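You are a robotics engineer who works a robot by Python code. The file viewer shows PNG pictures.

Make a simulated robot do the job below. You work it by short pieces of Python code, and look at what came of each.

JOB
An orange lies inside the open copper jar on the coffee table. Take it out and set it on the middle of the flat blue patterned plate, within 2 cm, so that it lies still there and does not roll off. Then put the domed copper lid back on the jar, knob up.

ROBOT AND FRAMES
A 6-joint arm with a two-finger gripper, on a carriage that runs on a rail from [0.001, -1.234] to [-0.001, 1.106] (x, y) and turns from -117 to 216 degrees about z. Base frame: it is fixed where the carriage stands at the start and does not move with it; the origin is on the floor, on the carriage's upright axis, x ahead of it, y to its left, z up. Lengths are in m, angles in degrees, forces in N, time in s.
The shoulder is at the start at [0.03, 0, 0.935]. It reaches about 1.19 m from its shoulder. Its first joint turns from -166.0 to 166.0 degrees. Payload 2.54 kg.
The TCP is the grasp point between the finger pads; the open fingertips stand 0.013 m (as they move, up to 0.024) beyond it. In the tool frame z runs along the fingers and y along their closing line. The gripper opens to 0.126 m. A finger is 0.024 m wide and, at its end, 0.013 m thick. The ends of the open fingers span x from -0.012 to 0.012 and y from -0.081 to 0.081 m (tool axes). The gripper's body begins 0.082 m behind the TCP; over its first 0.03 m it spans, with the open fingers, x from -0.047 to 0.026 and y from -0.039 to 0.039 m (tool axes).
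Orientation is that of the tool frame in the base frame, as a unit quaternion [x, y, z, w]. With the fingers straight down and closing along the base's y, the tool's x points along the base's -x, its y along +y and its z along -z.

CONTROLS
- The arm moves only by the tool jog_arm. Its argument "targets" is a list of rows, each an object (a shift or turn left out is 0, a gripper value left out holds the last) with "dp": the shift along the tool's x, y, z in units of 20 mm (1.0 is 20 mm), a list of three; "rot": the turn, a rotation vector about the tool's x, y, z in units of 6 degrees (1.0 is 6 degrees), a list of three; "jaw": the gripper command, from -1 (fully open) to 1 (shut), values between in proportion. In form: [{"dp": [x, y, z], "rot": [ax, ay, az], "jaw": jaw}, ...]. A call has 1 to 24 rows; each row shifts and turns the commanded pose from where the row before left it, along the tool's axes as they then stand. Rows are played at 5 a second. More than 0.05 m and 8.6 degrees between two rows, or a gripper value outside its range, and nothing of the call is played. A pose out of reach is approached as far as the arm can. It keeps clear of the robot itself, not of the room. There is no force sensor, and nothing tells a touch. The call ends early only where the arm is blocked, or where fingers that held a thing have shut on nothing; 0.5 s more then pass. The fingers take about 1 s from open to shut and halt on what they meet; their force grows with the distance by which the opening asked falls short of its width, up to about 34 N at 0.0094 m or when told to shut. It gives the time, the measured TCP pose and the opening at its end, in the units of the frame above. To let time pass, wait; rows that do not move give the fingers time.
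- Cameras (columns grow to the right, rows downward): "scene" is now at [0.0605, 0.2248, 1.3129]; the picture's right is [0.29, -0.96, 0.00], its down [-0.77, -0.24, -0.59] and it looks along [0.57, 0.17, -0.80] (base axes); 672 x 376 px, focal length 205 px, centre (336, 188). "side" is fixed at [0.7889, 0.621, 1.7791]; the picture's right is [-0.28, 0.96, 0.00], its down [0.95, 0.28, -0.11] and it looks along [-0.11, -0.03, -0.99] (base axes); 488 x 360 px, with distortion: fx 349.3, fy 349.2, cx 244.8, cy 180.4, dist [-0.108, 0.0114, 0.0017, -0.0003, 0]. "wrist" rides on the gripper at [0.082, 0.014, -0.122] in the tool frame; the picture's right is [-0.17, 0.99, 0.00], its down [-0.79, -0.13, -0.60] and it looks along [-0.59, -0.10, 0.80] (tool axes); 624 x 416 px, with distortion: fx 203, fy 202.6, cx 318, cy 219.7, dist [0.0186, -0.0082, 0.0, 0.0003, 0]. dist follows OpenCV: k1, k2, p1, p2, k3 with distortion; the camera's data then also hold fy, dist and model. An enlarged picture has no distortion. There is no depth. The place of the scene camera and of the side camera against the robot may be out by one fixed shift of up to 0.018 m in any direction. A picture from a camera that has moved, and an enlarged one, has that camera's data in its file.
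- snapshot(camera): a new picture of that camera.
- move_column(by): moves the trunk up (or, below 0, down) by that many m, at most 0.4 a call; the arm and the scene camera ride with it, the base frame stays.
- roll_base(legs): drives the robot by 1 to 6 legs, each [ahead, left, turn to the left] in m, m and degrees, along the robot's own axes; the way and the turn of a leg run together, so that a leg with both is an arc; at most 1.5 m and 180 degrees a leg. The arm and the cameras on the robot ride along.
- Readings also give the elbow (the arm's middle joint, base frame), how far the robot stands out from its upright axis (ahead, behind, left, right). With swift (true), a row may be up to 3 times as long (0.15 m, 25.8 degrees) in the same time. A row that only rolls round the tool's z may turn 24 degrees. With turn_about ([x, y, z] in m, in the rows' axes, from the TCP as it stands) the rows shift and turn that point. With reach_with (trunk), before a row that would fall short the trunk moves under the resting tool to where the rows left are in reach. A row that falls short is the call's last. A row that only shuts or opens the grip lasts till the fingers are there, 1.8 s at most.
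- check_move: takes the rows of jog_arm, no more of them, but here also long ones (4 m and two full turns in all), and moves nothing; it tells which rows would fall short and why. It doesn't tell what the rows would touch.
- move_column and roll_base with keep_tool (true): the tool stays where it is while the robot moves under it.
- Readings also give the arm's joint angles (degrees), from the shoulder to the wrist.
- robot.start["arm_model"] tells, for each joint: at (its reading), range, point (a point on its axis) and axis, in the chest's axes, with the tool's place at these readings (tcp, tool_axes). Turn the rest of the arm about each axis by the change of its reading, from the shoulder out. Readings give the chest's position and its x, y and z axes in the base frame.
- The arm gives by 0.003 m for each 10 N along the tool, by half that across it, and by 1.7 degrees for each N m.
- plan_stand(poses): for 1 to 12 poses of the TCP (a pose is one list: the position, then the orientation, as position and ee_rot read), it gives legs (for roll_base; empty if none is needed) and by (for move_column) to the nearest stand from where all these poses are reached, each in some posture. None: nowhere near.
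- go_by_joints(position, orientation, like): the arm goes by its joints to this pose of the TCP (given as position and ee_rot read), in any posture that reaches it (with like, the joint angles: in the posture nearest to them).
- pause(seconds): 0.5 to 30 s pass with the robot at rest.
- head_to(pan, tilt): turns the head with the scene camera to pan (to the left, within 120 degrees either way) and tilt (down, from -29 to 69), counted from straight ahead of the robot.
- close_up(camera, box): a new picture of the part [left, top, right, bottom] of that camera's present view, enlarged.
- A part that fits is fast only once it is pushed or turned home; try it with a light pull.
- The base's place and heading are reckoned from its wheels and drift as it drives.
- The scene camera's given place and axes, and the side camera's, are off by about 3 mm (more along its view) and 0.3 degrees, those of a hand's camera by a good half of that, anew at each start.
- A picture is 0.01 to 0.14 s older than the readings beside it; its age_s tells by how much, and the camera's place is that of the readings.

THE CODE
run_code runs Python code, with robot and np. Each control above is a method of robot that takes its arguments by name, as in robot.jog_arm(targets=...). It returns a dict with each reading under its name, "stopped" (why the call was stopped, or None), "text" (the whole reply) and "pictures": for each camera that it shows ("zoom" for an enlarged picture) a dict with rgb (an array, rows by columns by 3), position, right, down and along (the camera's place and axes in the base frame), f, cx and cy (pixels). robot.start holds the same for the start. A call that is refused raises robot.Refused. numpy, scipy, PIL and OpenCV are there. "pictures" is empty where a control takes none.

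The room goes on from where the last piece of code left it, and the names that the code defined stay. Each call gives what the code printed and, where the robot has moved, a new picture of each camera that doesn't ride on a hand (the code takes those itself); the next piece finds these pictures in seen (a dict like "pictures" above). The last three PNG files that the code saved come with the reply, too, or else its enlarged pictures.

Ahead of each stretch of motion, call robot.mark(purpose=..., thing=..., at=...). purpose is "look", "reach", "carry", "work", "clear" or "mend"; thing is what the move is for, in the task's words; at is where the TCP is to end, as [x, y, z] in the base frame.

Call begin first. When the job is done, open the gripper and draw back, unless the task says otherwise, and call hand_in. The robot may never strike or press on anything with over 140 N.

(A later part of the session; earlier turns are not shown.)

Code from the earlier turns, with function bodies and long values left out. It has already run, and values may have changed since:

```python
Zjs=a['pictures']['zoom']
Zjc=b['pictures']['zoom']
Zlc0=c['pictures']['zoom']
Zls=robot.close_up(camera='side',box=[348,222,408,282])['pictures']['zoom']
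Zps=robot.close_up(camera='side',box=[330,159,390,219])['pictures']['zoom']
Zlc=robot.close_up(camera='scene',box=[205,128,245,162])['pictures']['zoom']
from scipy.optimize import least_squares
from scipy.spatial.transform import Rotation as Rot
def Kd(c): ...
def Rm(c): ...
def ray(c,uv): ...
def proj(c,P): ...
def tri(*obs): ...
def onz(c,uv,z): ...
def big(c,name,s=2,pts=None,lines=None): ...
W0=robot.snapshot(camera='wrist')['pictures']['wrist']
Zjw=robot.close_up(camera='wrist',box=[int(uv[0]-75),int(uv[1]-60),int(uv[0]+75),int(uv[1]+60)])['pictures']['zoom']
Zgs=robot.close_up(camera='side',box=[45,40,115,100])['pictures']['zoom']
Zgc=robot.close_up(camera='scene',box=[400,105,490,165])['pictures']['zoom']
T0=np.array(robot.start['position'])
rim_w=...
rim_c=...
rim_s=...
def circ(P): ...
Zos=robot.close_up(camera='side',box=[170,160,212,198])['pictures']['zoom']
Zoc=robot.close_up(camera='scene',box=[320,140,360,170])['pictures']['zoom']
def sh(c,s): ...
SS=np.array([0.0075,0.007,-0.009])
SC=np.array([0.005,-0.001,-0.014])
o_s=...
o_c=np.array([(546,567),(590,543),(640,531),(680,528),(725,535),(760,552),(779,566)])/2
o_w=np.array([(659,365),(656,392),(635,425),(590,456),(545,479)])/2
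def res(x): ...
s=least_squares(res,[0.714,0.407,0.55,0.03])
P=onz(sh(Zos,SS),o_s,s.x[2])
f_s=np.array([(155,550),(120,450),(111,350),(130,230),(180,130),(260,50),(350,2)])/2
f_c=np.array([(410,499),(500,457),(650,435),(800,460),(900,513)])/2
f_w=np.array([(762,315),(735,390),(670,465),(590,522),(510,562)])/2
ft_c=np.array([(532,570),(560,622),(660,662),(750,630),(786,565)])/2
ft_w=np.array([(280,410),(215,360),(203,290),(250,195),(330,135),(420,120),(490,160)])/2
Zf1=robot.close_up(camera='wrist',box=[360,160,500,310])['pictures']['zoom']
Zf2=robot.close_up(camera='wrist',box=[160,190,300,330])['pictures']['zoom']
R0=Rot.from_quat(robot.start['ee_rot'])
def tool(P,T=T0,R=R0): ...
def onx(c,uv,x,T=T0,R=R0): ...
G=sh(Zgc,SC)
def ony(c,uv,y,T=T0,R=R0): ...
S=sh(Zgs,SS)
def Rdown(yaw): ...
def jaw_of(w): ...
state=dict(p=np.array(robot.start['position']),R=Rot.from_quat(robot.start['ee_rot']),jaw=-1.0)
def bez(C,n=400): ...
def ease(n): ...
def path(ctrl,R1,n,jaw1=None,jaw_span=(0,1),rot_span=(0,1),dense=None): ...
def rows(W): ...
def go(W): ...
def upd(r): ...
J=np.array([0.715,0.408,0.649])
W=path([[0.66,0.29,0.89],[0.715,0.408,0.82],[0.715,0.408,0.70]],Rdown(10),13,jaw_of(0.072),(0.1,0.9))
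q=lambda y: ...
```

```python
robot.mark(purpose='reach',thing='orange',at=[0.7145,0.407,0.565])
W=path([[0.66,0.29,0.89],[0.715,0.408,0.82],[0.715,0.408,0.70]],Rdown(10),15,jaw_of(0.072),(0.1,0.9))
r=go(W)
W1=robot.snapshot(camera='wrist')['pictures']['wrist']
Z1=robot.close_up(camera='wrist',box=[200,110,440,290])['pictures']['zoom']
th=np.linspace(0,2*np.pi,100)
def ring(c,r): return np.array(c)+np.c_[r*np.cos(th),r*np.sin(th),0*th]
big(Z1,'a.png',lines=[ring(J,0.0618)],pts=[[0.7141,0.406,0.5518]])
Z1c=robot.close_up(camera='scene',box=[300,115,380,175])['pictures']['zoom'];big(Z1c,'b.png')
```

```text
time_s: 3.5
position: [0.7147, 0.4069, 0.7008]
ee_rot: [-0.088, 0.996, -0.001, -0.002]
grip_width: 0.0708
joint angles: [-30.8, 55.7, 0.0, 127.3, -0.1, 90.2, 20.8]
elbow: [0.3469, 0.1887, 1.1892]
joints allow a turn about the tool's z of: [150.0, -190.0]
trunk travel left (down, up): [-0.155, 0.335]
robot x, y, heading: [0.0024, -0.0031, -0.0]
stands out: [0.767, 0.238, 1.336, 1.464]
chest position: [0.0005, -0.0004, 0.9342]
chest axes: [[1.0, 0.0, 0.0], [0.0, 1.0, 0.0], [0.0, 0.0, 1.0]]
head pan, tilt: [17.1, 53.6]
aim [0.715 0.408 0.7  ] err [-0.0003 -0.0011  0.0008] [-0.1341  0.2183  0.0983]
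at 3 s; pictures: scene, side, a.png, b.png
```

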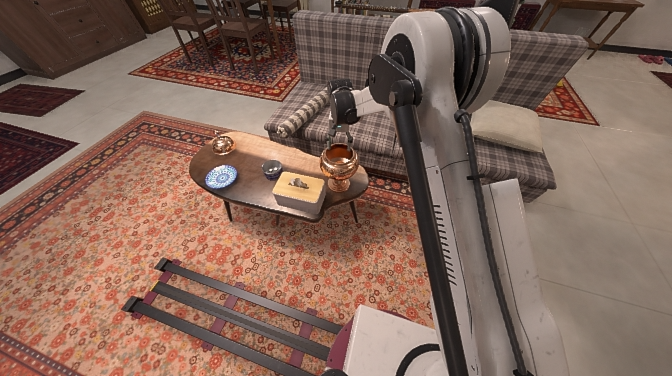

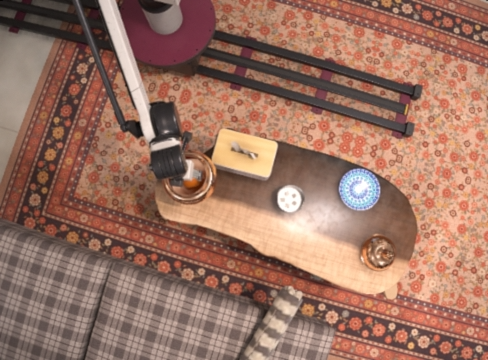

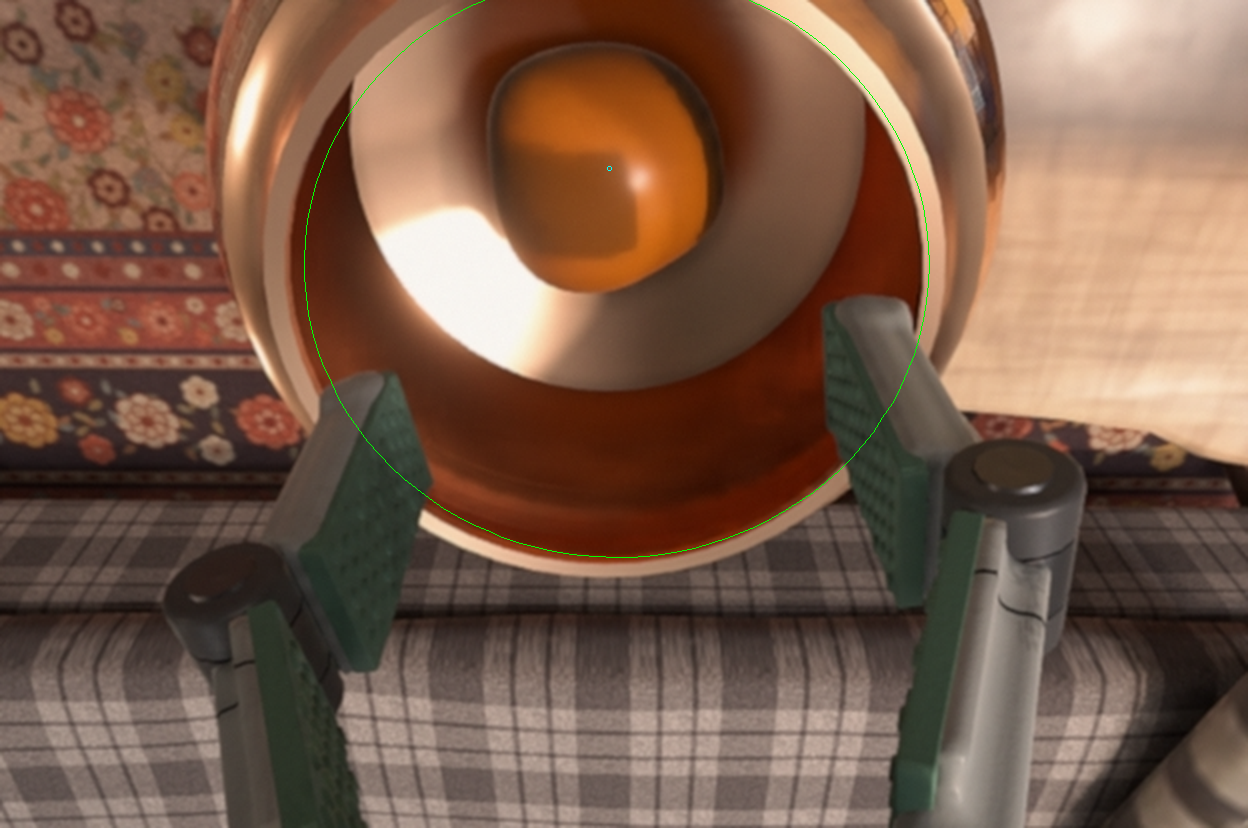

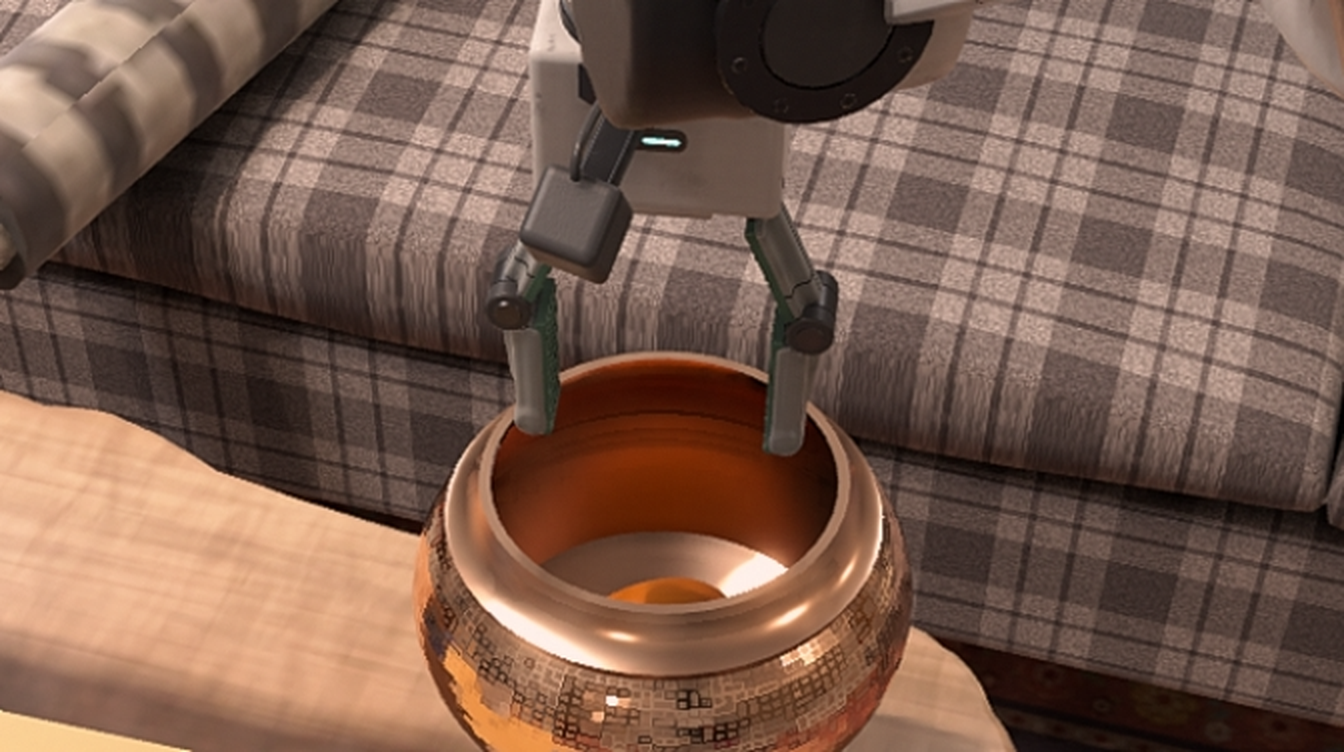

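```python
T1,R1=state['p'].copy(),state['R']
rim1=np.array([(290,260),(303,170),(350,85),(430,12),(310,365),(440,508),(520,549),(610,563),(720,542),(820,478),(915,320),(922,255),(908,165),(866,92),(800,30)])/2
for z in (0.647,0.649,0.651): print(z,circ(onz(Z1,rim1,z)))
o1=np.array([(487,140),(495,90),(530,56),(600,41),(660,55),(700,95),(722,160),(718,215),(690,253),(640,282),(590,294),(540,280),(505,235),(491,190)])/2
def res(x):
    out=[]
    for c,p in ((sh(Zos,SS),o_s),(sh(Zoc,SC),o_c),(Zjw,o_w),(Z1,o1)):
        r=ray(c,p);out+=list(np.linalg.norm(np.cross(r,x[:3]-c['position']),axis=1)-x[3])
    return out
s=least_squares(res,[0.714,0.407,0.55,0.03]);print(s.x,tool(s.x[:3],T1,R1))
print(tool(onz(Z1,o1,0.552),T1,R1)[:,1].min(),tool(onz(Z1,o1,0.552),T1,R1)[:,1].max())
for n,uv in [('tip+',(823,308)),('tip-',(396,374)),('tipo+',(908,305)),('tipo-',(322,392)),('top+',(900,462)),('top-',(322,548)),('kn+',(1085,482)),('kn-',(163,602)),('knc+',(1014,468)),('knc-',(215,580))]:
    print(n,onx(Z1,np.array(uv)/2,0.009,T1,R1),onx(Z1,np.array(uv)/2,0.012,T1,R1))
G1=sh(Z1c,SC)
for n,uv in [('tip+',(553,430)),('tip-',(763,447)),('kn+',(486,305)),('kn-',(835,333))]:
    print(n,onx(G1,np.array(uv)/2,0.010,T1,R1))
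```

```text
0.647 [0.7158 0.4059 0.0633 0.0006]
0.649 [0.7148 0.4059 0.0626 0.0006]
0.651 [0.7139 0.4059 0.0619 0.0006]
[0.7142 0.4051 0.5516 0.0335] [ 0.0002 -0.0014  0.1492]
-0.03537819436143821 0.031116362122713757
tip+ [0.009  0.038  0.0245] [0.012  0.037  0.0185]
tip- [ 0.009  -0.0367  0.0244] [ 0.012  -0.0345  0.0184]
tipo+ [0.009  0.0511 0.0209] [0.012  0.0496 0.0151]
tipo- [ 0.009  -0.0497  0.0219] [ 0.012 -0.047  0.016]
top+ [ 0.009   0.0396 -0.0219] [ 0.012   0.0386 -0.026 ]
top- [ 0.009  -0.0377 -0.0235] [ 0.012  -0.0356 -0.0275]
kn+ [ 0.009   0.059  -0.0308] [ 0.012   0.0572 -0.0346]
kn- [ 0.009  -0.0578 -0.0306] [ 0.012  -0.0548 -0.0343]
knc+ [ 0.009   0.0523 -0.0263] [ 0.012   0.0508 -0.0302]
knc- [ 0.009  -0.0517 -0.0274] [ 0.012  -0.0489 -0.0312]
tip+ [0.01   0.0396 0.0242]
tip- [ 0.01   -0.0339  0.0239]
kn+ [ 0.01    0.0609 -0.029 ]
kn- [ 0.01   -0.0555 -0.0291]
at 3 s; pictures: none, as the robot has not moved
```

```python
J=np.array([0.7146,0.4057,0.6495])
robot.mark(purpose='reach',thing='orange',at=[0.7144,0.4053,0.564])
W=path([[0.7146,0.4054,0.68],[0.7146,0.4054,0.65],[0.7144,0.4053,0.564]],Rdown(10),11)
r=go(W)
W2=robot.snapshot(camera='wrist')['pictures']['wrist'];big(W2,'a.png')
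if r['stopped'] is None and np.linalg.norm(state['p']-W[-1][0])<0.003:
    r=robot.jog_arm(targets=[dict(jaw=jaw_of(0.055))]);upd(r);state['jaw']=jaw_of(0.055)
big(robot.close_up(camera='scene',box=[305,135,375,200])['pictures']['zoom'],'b.png')
big(robot.close_up(camera='side',box=[148,137,230,219])['pictures']['zoom'],'c.png')
```

```text
time_s: 6.0
position: [0.7154, 0.4064, 0.5649]
ee_rot: [-0.088, 0.996, -0.001, -0.002]
grip_width: 0.0708
joint angles: [-30.7, 68.1, 0.0, 136.9, -0.1, 90.2, 20.7]
elbow: [0.3864, 0.2141, 1.1025]
joints allow a turn about the tool's z of: [150.0, -190.0]
trunk travel left (down, up): [-0.155, 0.335]
robot x, y, heading: [0.0024, -0.0031, -0.0]
stands out: [0.767, 0.238, 1.336, 1.464]
chest position: [0.0005, -0.0004, 0.9342]
chest axes: [[1.0, 0.0, 0.0], [0.0, 1.0, 0.0], [0.0, 0.0, 1.0]]
head pan, tilt: [17.1, 53.6]
aim [0.7144 0.4053 0.564 ] err [0.001  0.0011 0.0009] [-0.1341  0.2183  0.0983]
time_s: 6.8
position: [0.7154, 0.4063, 0.5649]
ee_rot: [-0.088, 0.996, 0.0, 0.002]
grip_width: 0.0558
joint angles: [-30.8, 67.9, 0.0, 137.1, -0.2, 89.7, 20.7]
elbow: [0.3871, 0.2093, 1.1014]
joints allow a turn about the tool's z of: [150.0, -190.0]
trunk travel left (down, up): [-0.155, 0.335]
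robot x, y, heading: [0.0024, -0.0031, -0.0]
stands out: [0.766, 0.238, 1.336, 1.464]
chest position: [0.0005, -0.0004, 0.9342]
chest axes: [[1.0, 0.0, 0.0], [0.0, 1.0, 0.0], [0.0, 0.0, 1.0]]
head pan, tilt: [17.1, 53.6]
at 7 s; pictures: scene, side, a.png, b.png, c.png
```

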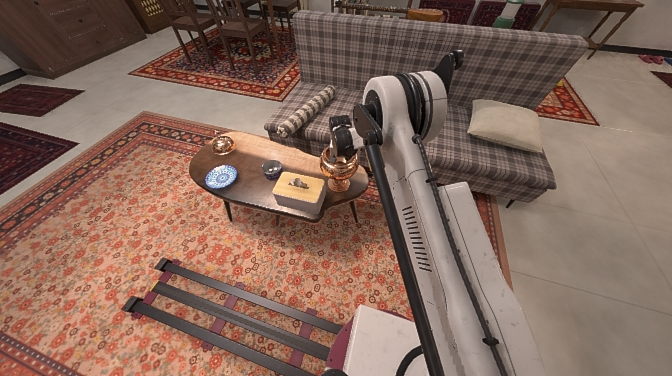

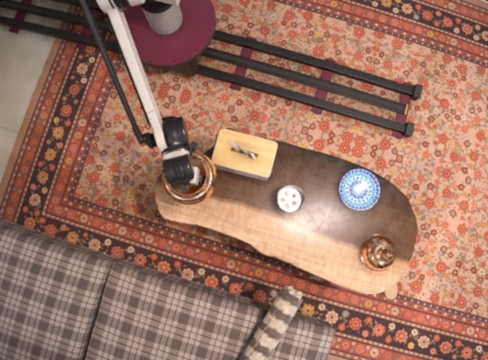

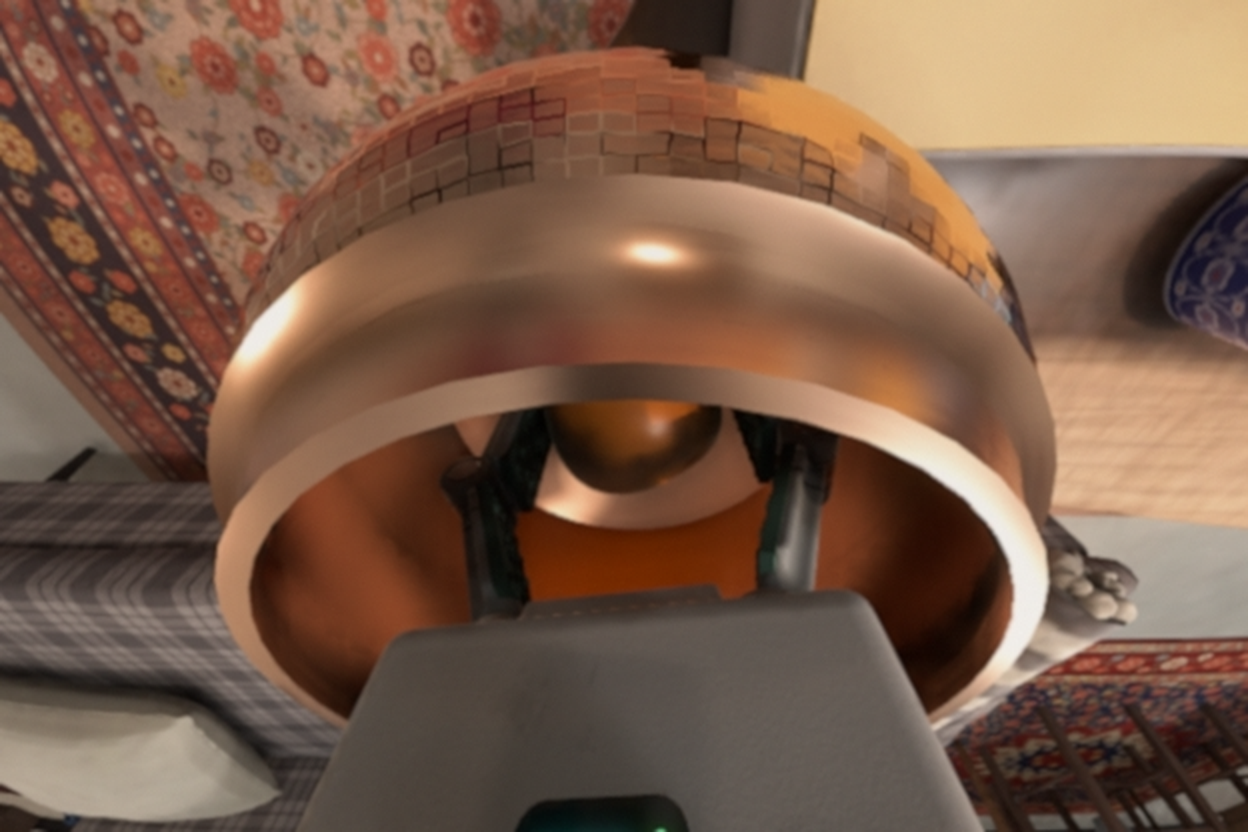

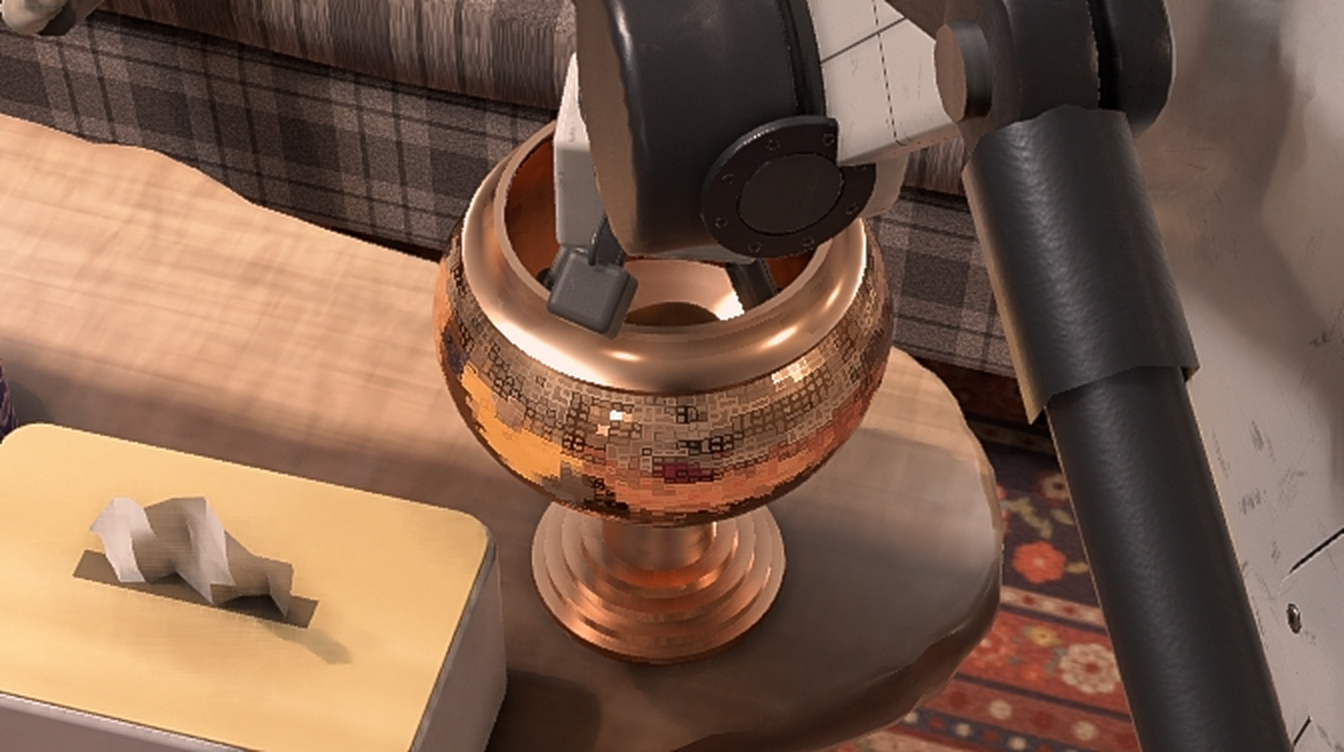

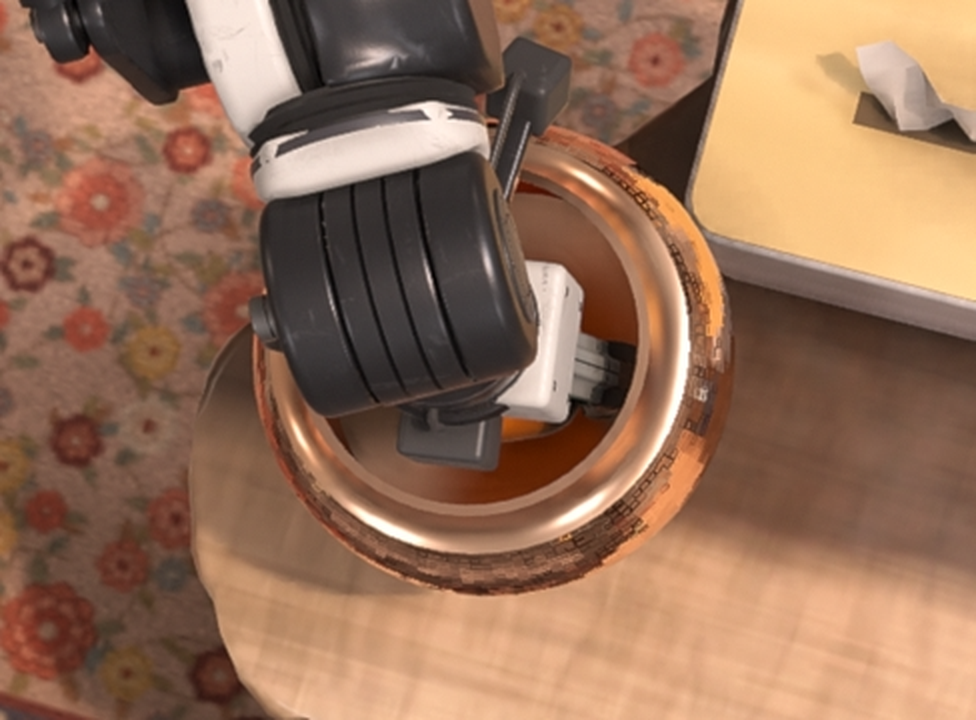

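```python
Z3=robot.close_up(camera='wrist',box=[210,170,430,310])['pictures']['zoom']
im=(255*(Z3['rgb']/255.)**0.55).astype('uint8');d=dict(Z3);d['rgb']=im;big(d,'a.png')
rim2=np.array([(250,590),(275,520),(340,465),(450,422),(550,404),(640,399),(740,408),(840,432),(940,482),(995,535),(1014,600),(990,665),(935,712),(340,714),(280,665)])/2
for z in (0.648,0.650,0.652): print(z,circ(onz(W2,rim2,z)))
```

```text
0.648 [0.726  0.4067 0.0711 0.0002]
0.65 [0.7212 0.4067 0.0675 0.0001]
0.652 [0.7163 0.4068 0.0638 0.0001]
at 7 s; pictures: a.png
```

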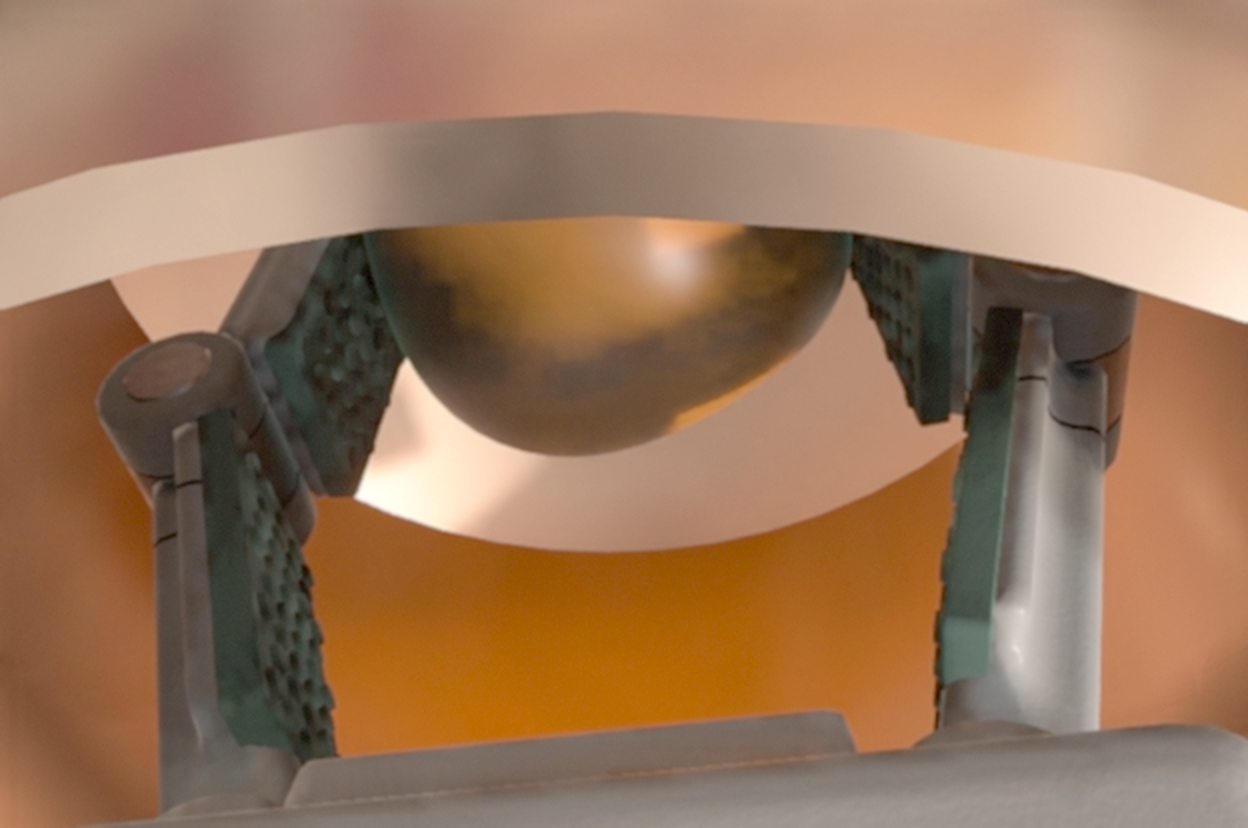

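```python
J=np.array([0.7141,0.4062,0.6525])
robot.mark(purpose='carry',thing='orange',at=[0.562,1.024,0.475])
p=state['p']
A=bez([p,[0.7143,0.4060,0.60],[0.7143,0.4060,0.63],[0.7143,0.4060,0.70]])
B=bez([A[-1],[0.7143,0.406,0.765],[0.66,0.373,0.765],[0.562,0.314,0.755]])
state['jaw']=jaw_of(0.049)
W=[(p,state['R'],state['jaw'])]+path(None,Rdown(10),19,dense=np.r_[A,B[1:]])
r=go(W)
Z4=robot.close_up(camera='wrist',box=[200,110,440,290])['pictures']['zoom'];big(Z4,'a.png');T4,R4=state['p'].copy(),state['R']
Z4s=robot.close_up(camera='side',box=[110,90,230,219])['pictures']['zoom'];big(Z4s,'b.png')
uv=proj(r['pictures']['scene'] if 'scene' in r['pictures'] else seen['scene'],state['p']).astype(int)
Z4c=robot.close_up(camera='scene',box=[int(uv[0]-45),int(uv[1]-30),int(uv[0]+45),int(uv[1]+30)])['pictures']['zoom'];big(Z4c,'c.png')
```

```text
time_s: 11.5
position: [0.5634, 0.3149, 0.7537]
ee_rot: [-0.086, 0.996, -0.001, -0.001]
grip_width: 0.0531
joint angles: [-30.6, 34.2, 0.0, 139.6, -0.1, 90.1, 20.6]
elbow: [0.2463, 0.1286, 1.3056]
joints allow a turn about the tool's z of: [150.0, -190.0]
trunk travel left (down, up): [-0.155, 0.335]
robot x, y, heading: [0.0024, -0.0031, -0.0]
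stands out: [0.615, 0.237, 1.336, 1.464]
chest position: [0.0005, -0.0004, 0.9342]
chest axes: [[1.0, 0.0, 0.0], [0.0, 1.0, 0.0], [0.0, 0.0, 1.0]]
head pan, tilt: [17.1, 53.6]
aim [0.562 0.314 0.755] err [ 0.0014  0.0009 -0.0013] [-0.1242  0.1042 -0.13  ]
at 11 s; pictures: scene, side, a.png, b.png, c.png
```

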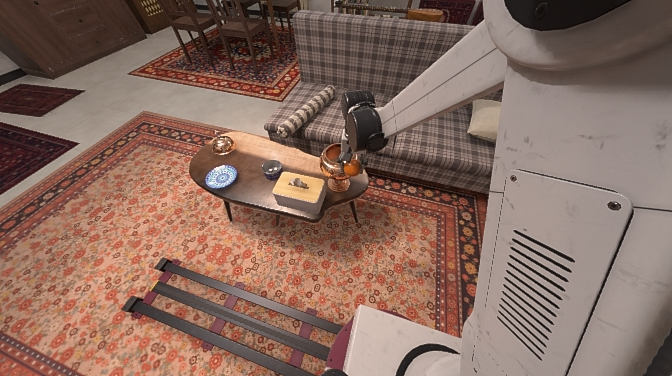

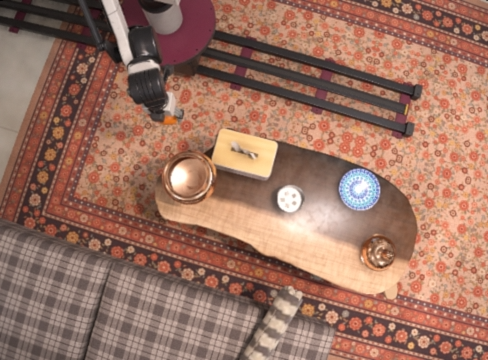

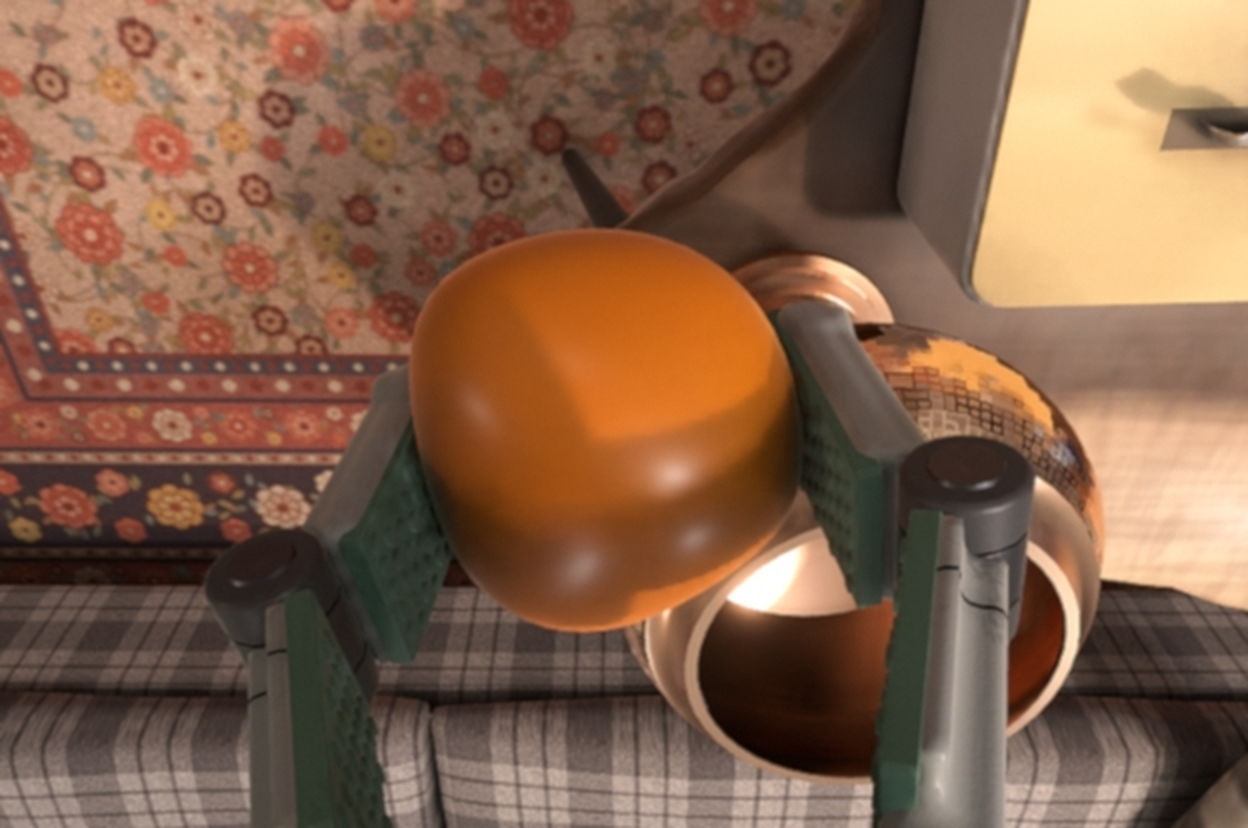

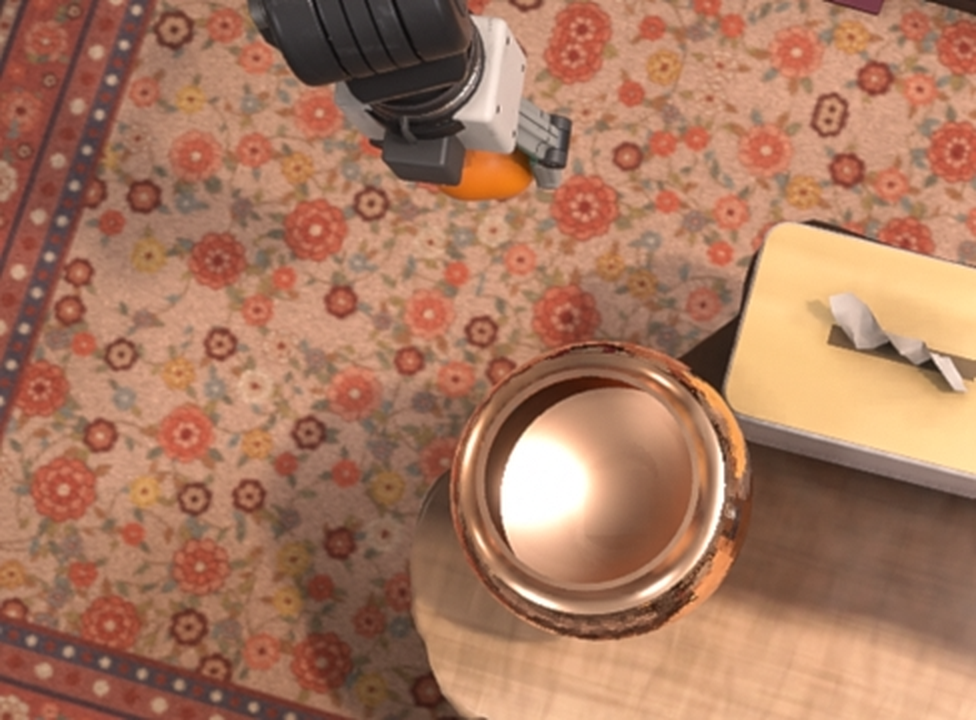

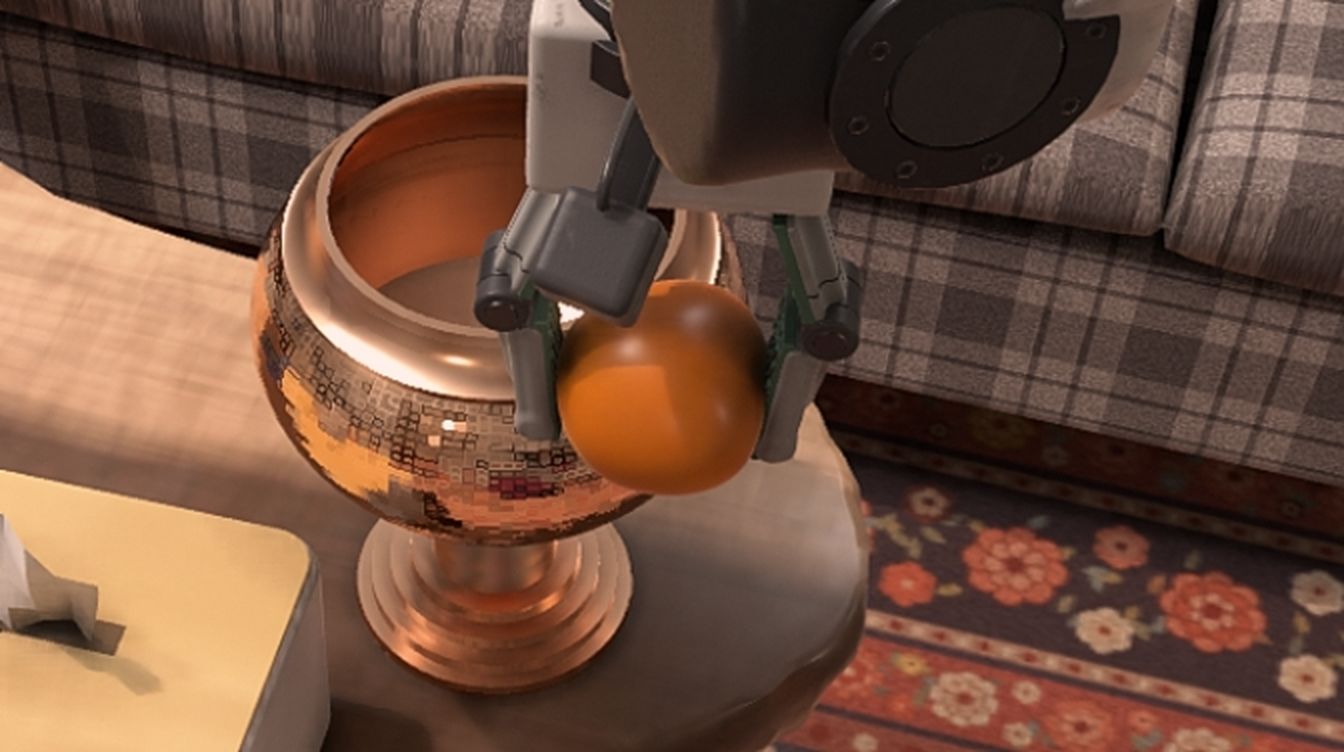

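```python
robot.mark(purpose='carry',thing='orange',at=[0.562,1.024,0.475])
r=robot.roll_base(legs=[[0,0.71,0]]);upd(r)
W5=robot.snapshot(camera='wrist')['pictures']['wrist'];T5,R5=state['p'].copy(),state['R']
def zoomat(cam,P,hw,hh):
    c=robot.snapshot(camera=cam)['pictures'][cam];uv=proj(c,P);H,Wd=c['rgb'].shape[:2]
    return robot.close_up(camera=cam,box=[int(max(0,uv[0]-hw)),int(max(0,uv[1]-hh)),int(min(Wd,uv[0]+hw)),int(min(H,uv[1]+hh))])['pictures']['zoom']
Z5=zoomat('wrist',[0.562,1.024,0.43],75,55);big(Z5,'a.png')
Z5c=zoomat('scene',[0.557,1.024,0.445],40,25);big(Z5c,'b.png')
Z5l=zoomat('scene',[0.77,1.157,0.49],36,22);big(Z5l,'c.png')
```

```text
time_s: 15.3
position: [0.5607, 1.0156, 0.7538]
ee_rot: [-0.09, 0.996, -0.001, 0.0]
grip_width: 0.0531
joint angles: [-30.6, 34.2, 0.0, 139.6, -0.1, 90.1, 20.6]
elbow: [0.2463, 0.8294, 1.3028]
trunk travel left (down, up): [-0.155, 0.335]
robot x, y, heading: [-0.001, 0.7007, 0.3]
stands out: [0.615, 0.238, 0.638, 2.163]
chest position: [-0.0012, 0.6988, 0.9355]
chest axes: [[1.0, 0.003, 0.0], [-0.003, 1.0, -0.0001], [0.0, 0.0001, 1.0]]
head pan, tilt: [17.1, 53.6]
at 15 s; pictures: scene, side, a.png, b.png, c.png
```

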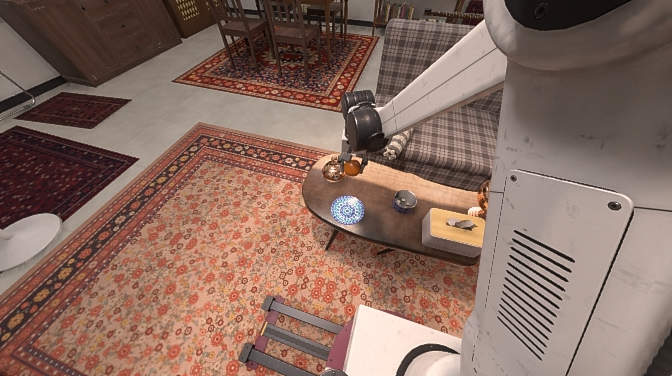

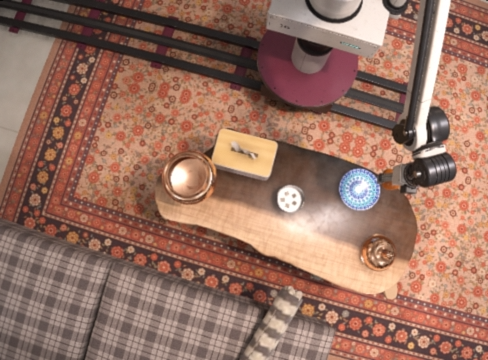

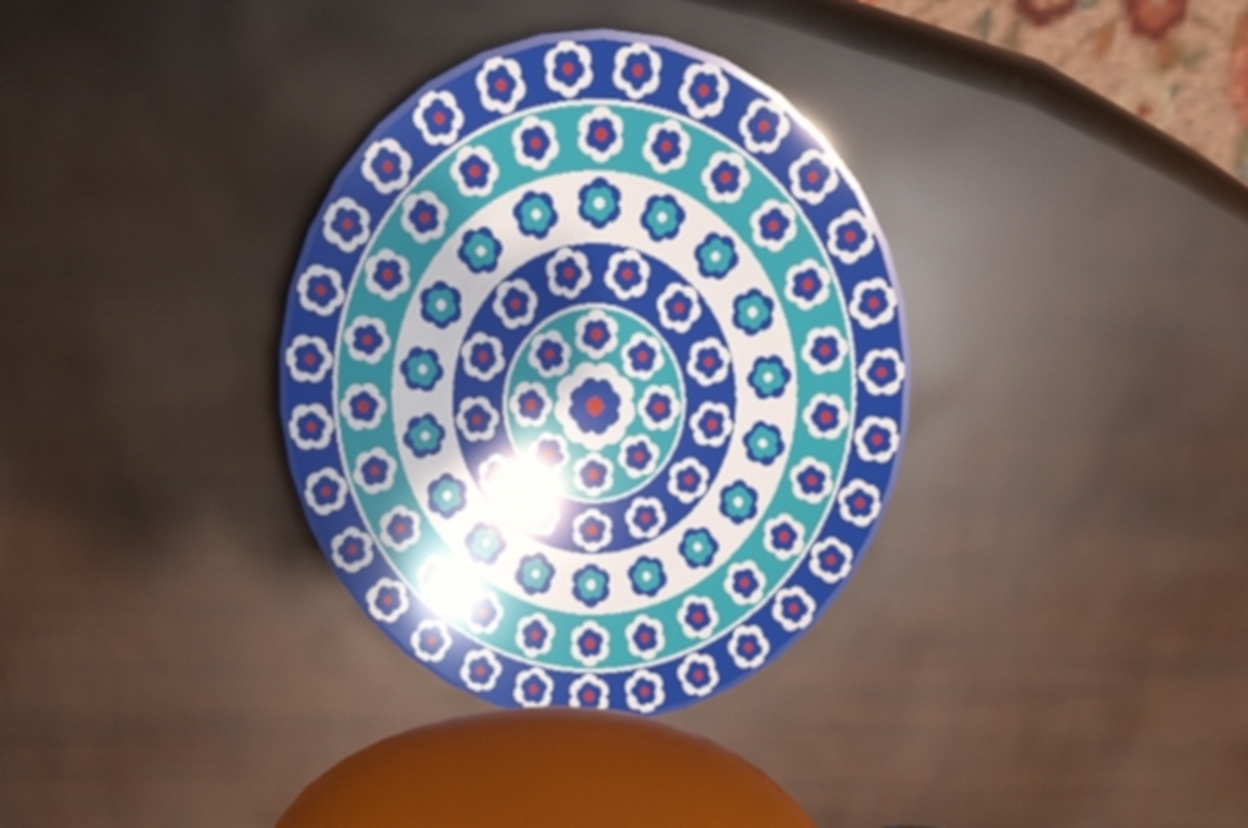

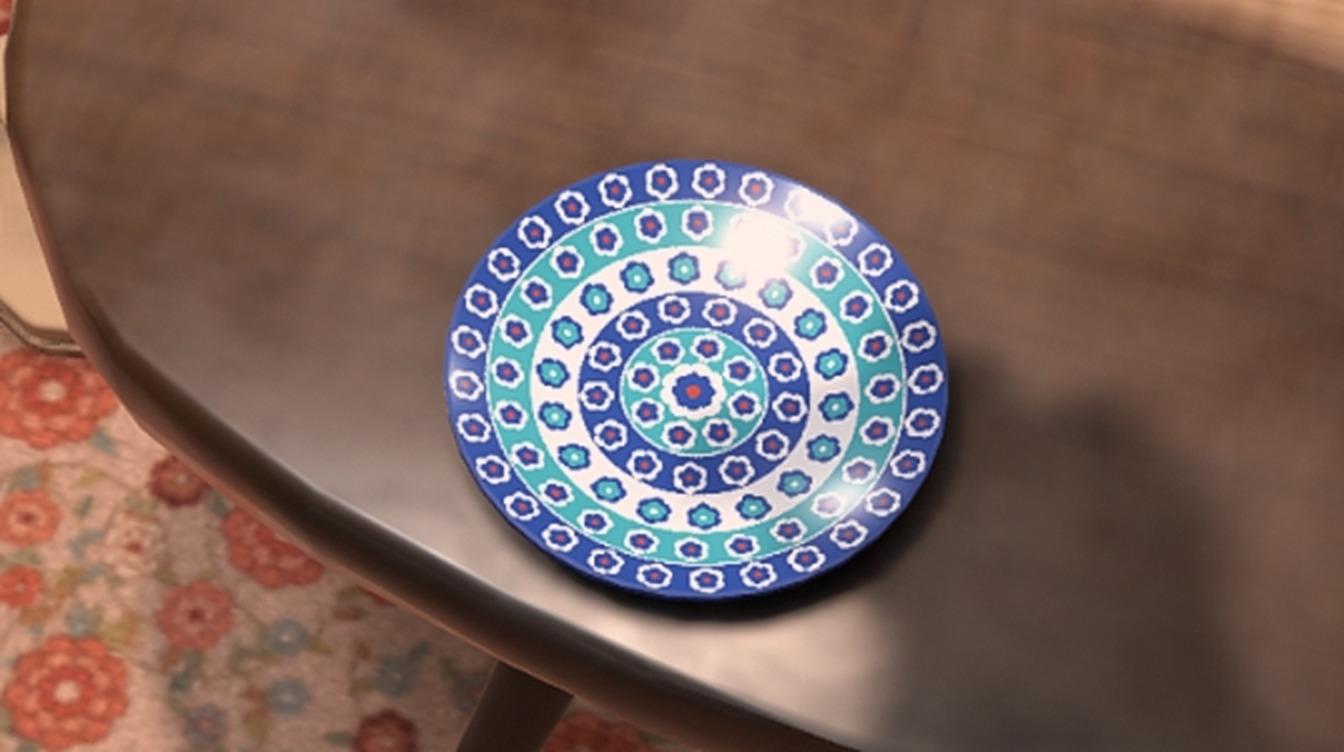

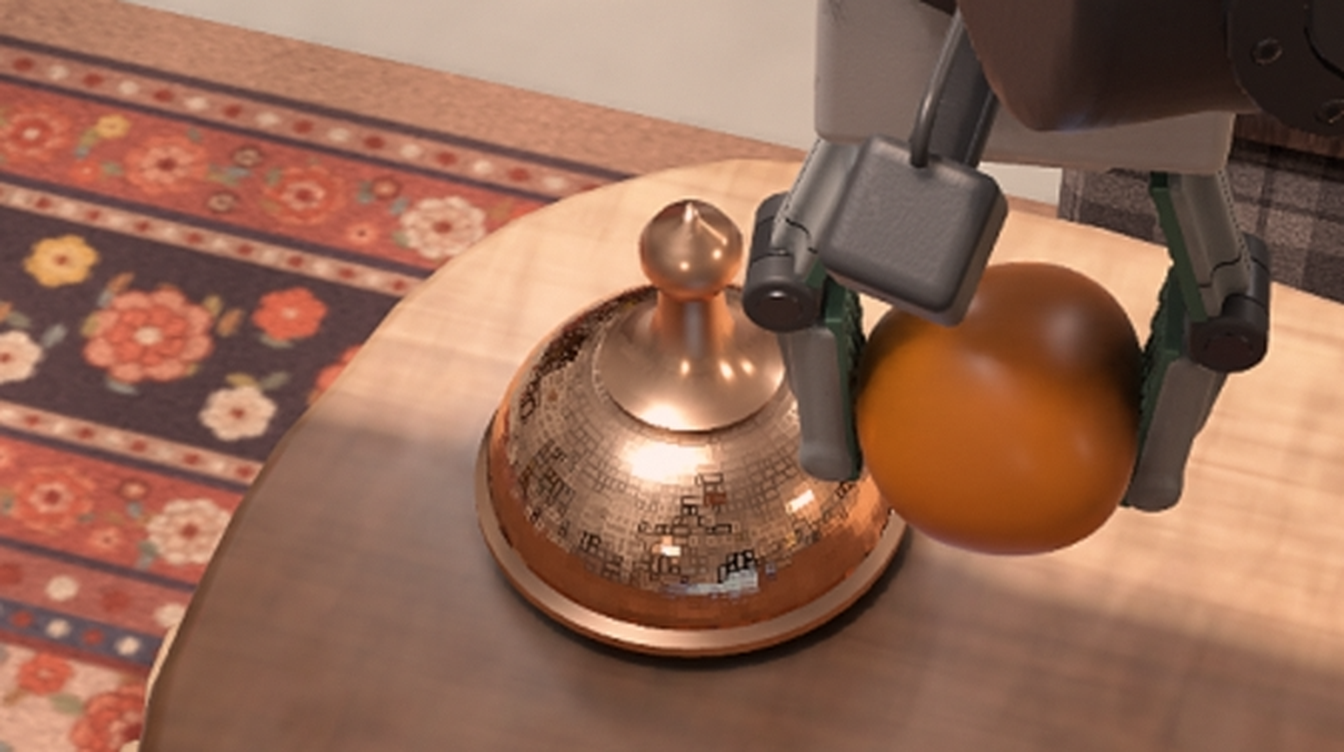

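```python
print(tri((Z5,(594/2,406/2)),(sh(Z5c,SC),(693/2,391/2))))
print(tri((Z5,(594/2,406/2)),(sh(Z5c,SC),(693/2,391/2)),(sh(Zps,SS),(233,184)),(sh(Zlc0,SC),(323,285.5))))
for z in (0.425,0.43,0.435): print(onz(Z5,(594/2,406/2),z))
o4=np.array([(600,228),(680,243),(740,283),(785,350),(803,440),(792,510),(745,565),(670,607),(580,632),(510,610),(460,565),(425,475),(410,370),(425,305),(470,262),(530,236)])/2
o5=np.array([(1030,262),(1090,280),(1128,325),(1145,390),(1135,470),(1100,522),(1020,554),(940,540),(885,497),(858,420),(865,360),(895,312)])/2
def sphere(obs,x0,r=None):
    def res(x):
        out=[]
        for c,p,T,R in obs:
            d=R.inv().apply(ray(c,p));out+=list(np.linalg.norm(np.cross(d,x[:3]-tool(c['position'],T,R)),axis=1)-(r or x[3]))
        return out
    s=least_squares(res,x0);return s.x,np.std(s.fun)
print(sphere([(Z4,o4,T4,R4),(sh(Z5l,SC),o5,T5,R5)],[0,0,0.012,0.033]))
print(sphere([(Z4,o4,T4,R4)],[0,0,0.012,0.033],0.033))
print(sphere([(sh(Z5l,SC),o5,T5,R5)],[0,0,0.012,0.033],0.033))
for uv in [(782,297),(1232,347)]: print(onx(sh(Z5l,SC),np.array(uv)/2,0.011,T5,R5))
Z5w=zoomat('wrist',[0.775,1.157,0.49],60,45);big(Z5w,'a.png');big(W5,'b.png')
Z5s=zoomat('side',T5,35,28);big(Z5s,'c.png')
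```

```text
(array([0.5605, 1.0176, 0.429 ]), [np.float64(0.0019488440748830496), np.float64(0.001948844074882695)])
(array([0.5606, 1.0195, 0.4307]), [np.float64(0.003763973364668898), np.float64(0.0014304105242327735), np.float64(0.00370307016464123), np.float64(0.0031803433347324726)])
[0.5618 1.0158 0.425 ]
[0.5608 1.0158 0.43  ]
[0.5599 1.0157 0.435 ]
(array([ 0.0057, -0.0002,  0.0048,  0.0312]), np.float64(0.001040101661018691))
(array([ 0.0015, -0.001 ,  0.0105,  0.033 ]), np.float64(0.0010722595772502059))
(array([-0.029 , -0.0001,  0.0444,  0.033 ]), np.float64(0.0005640762342496637))
[ 0.011   0.0464 -0.0268]
[ 0.011  -0.0449 -0.0238]
at 15 s; pictures: a.png, b.png, c.png
```

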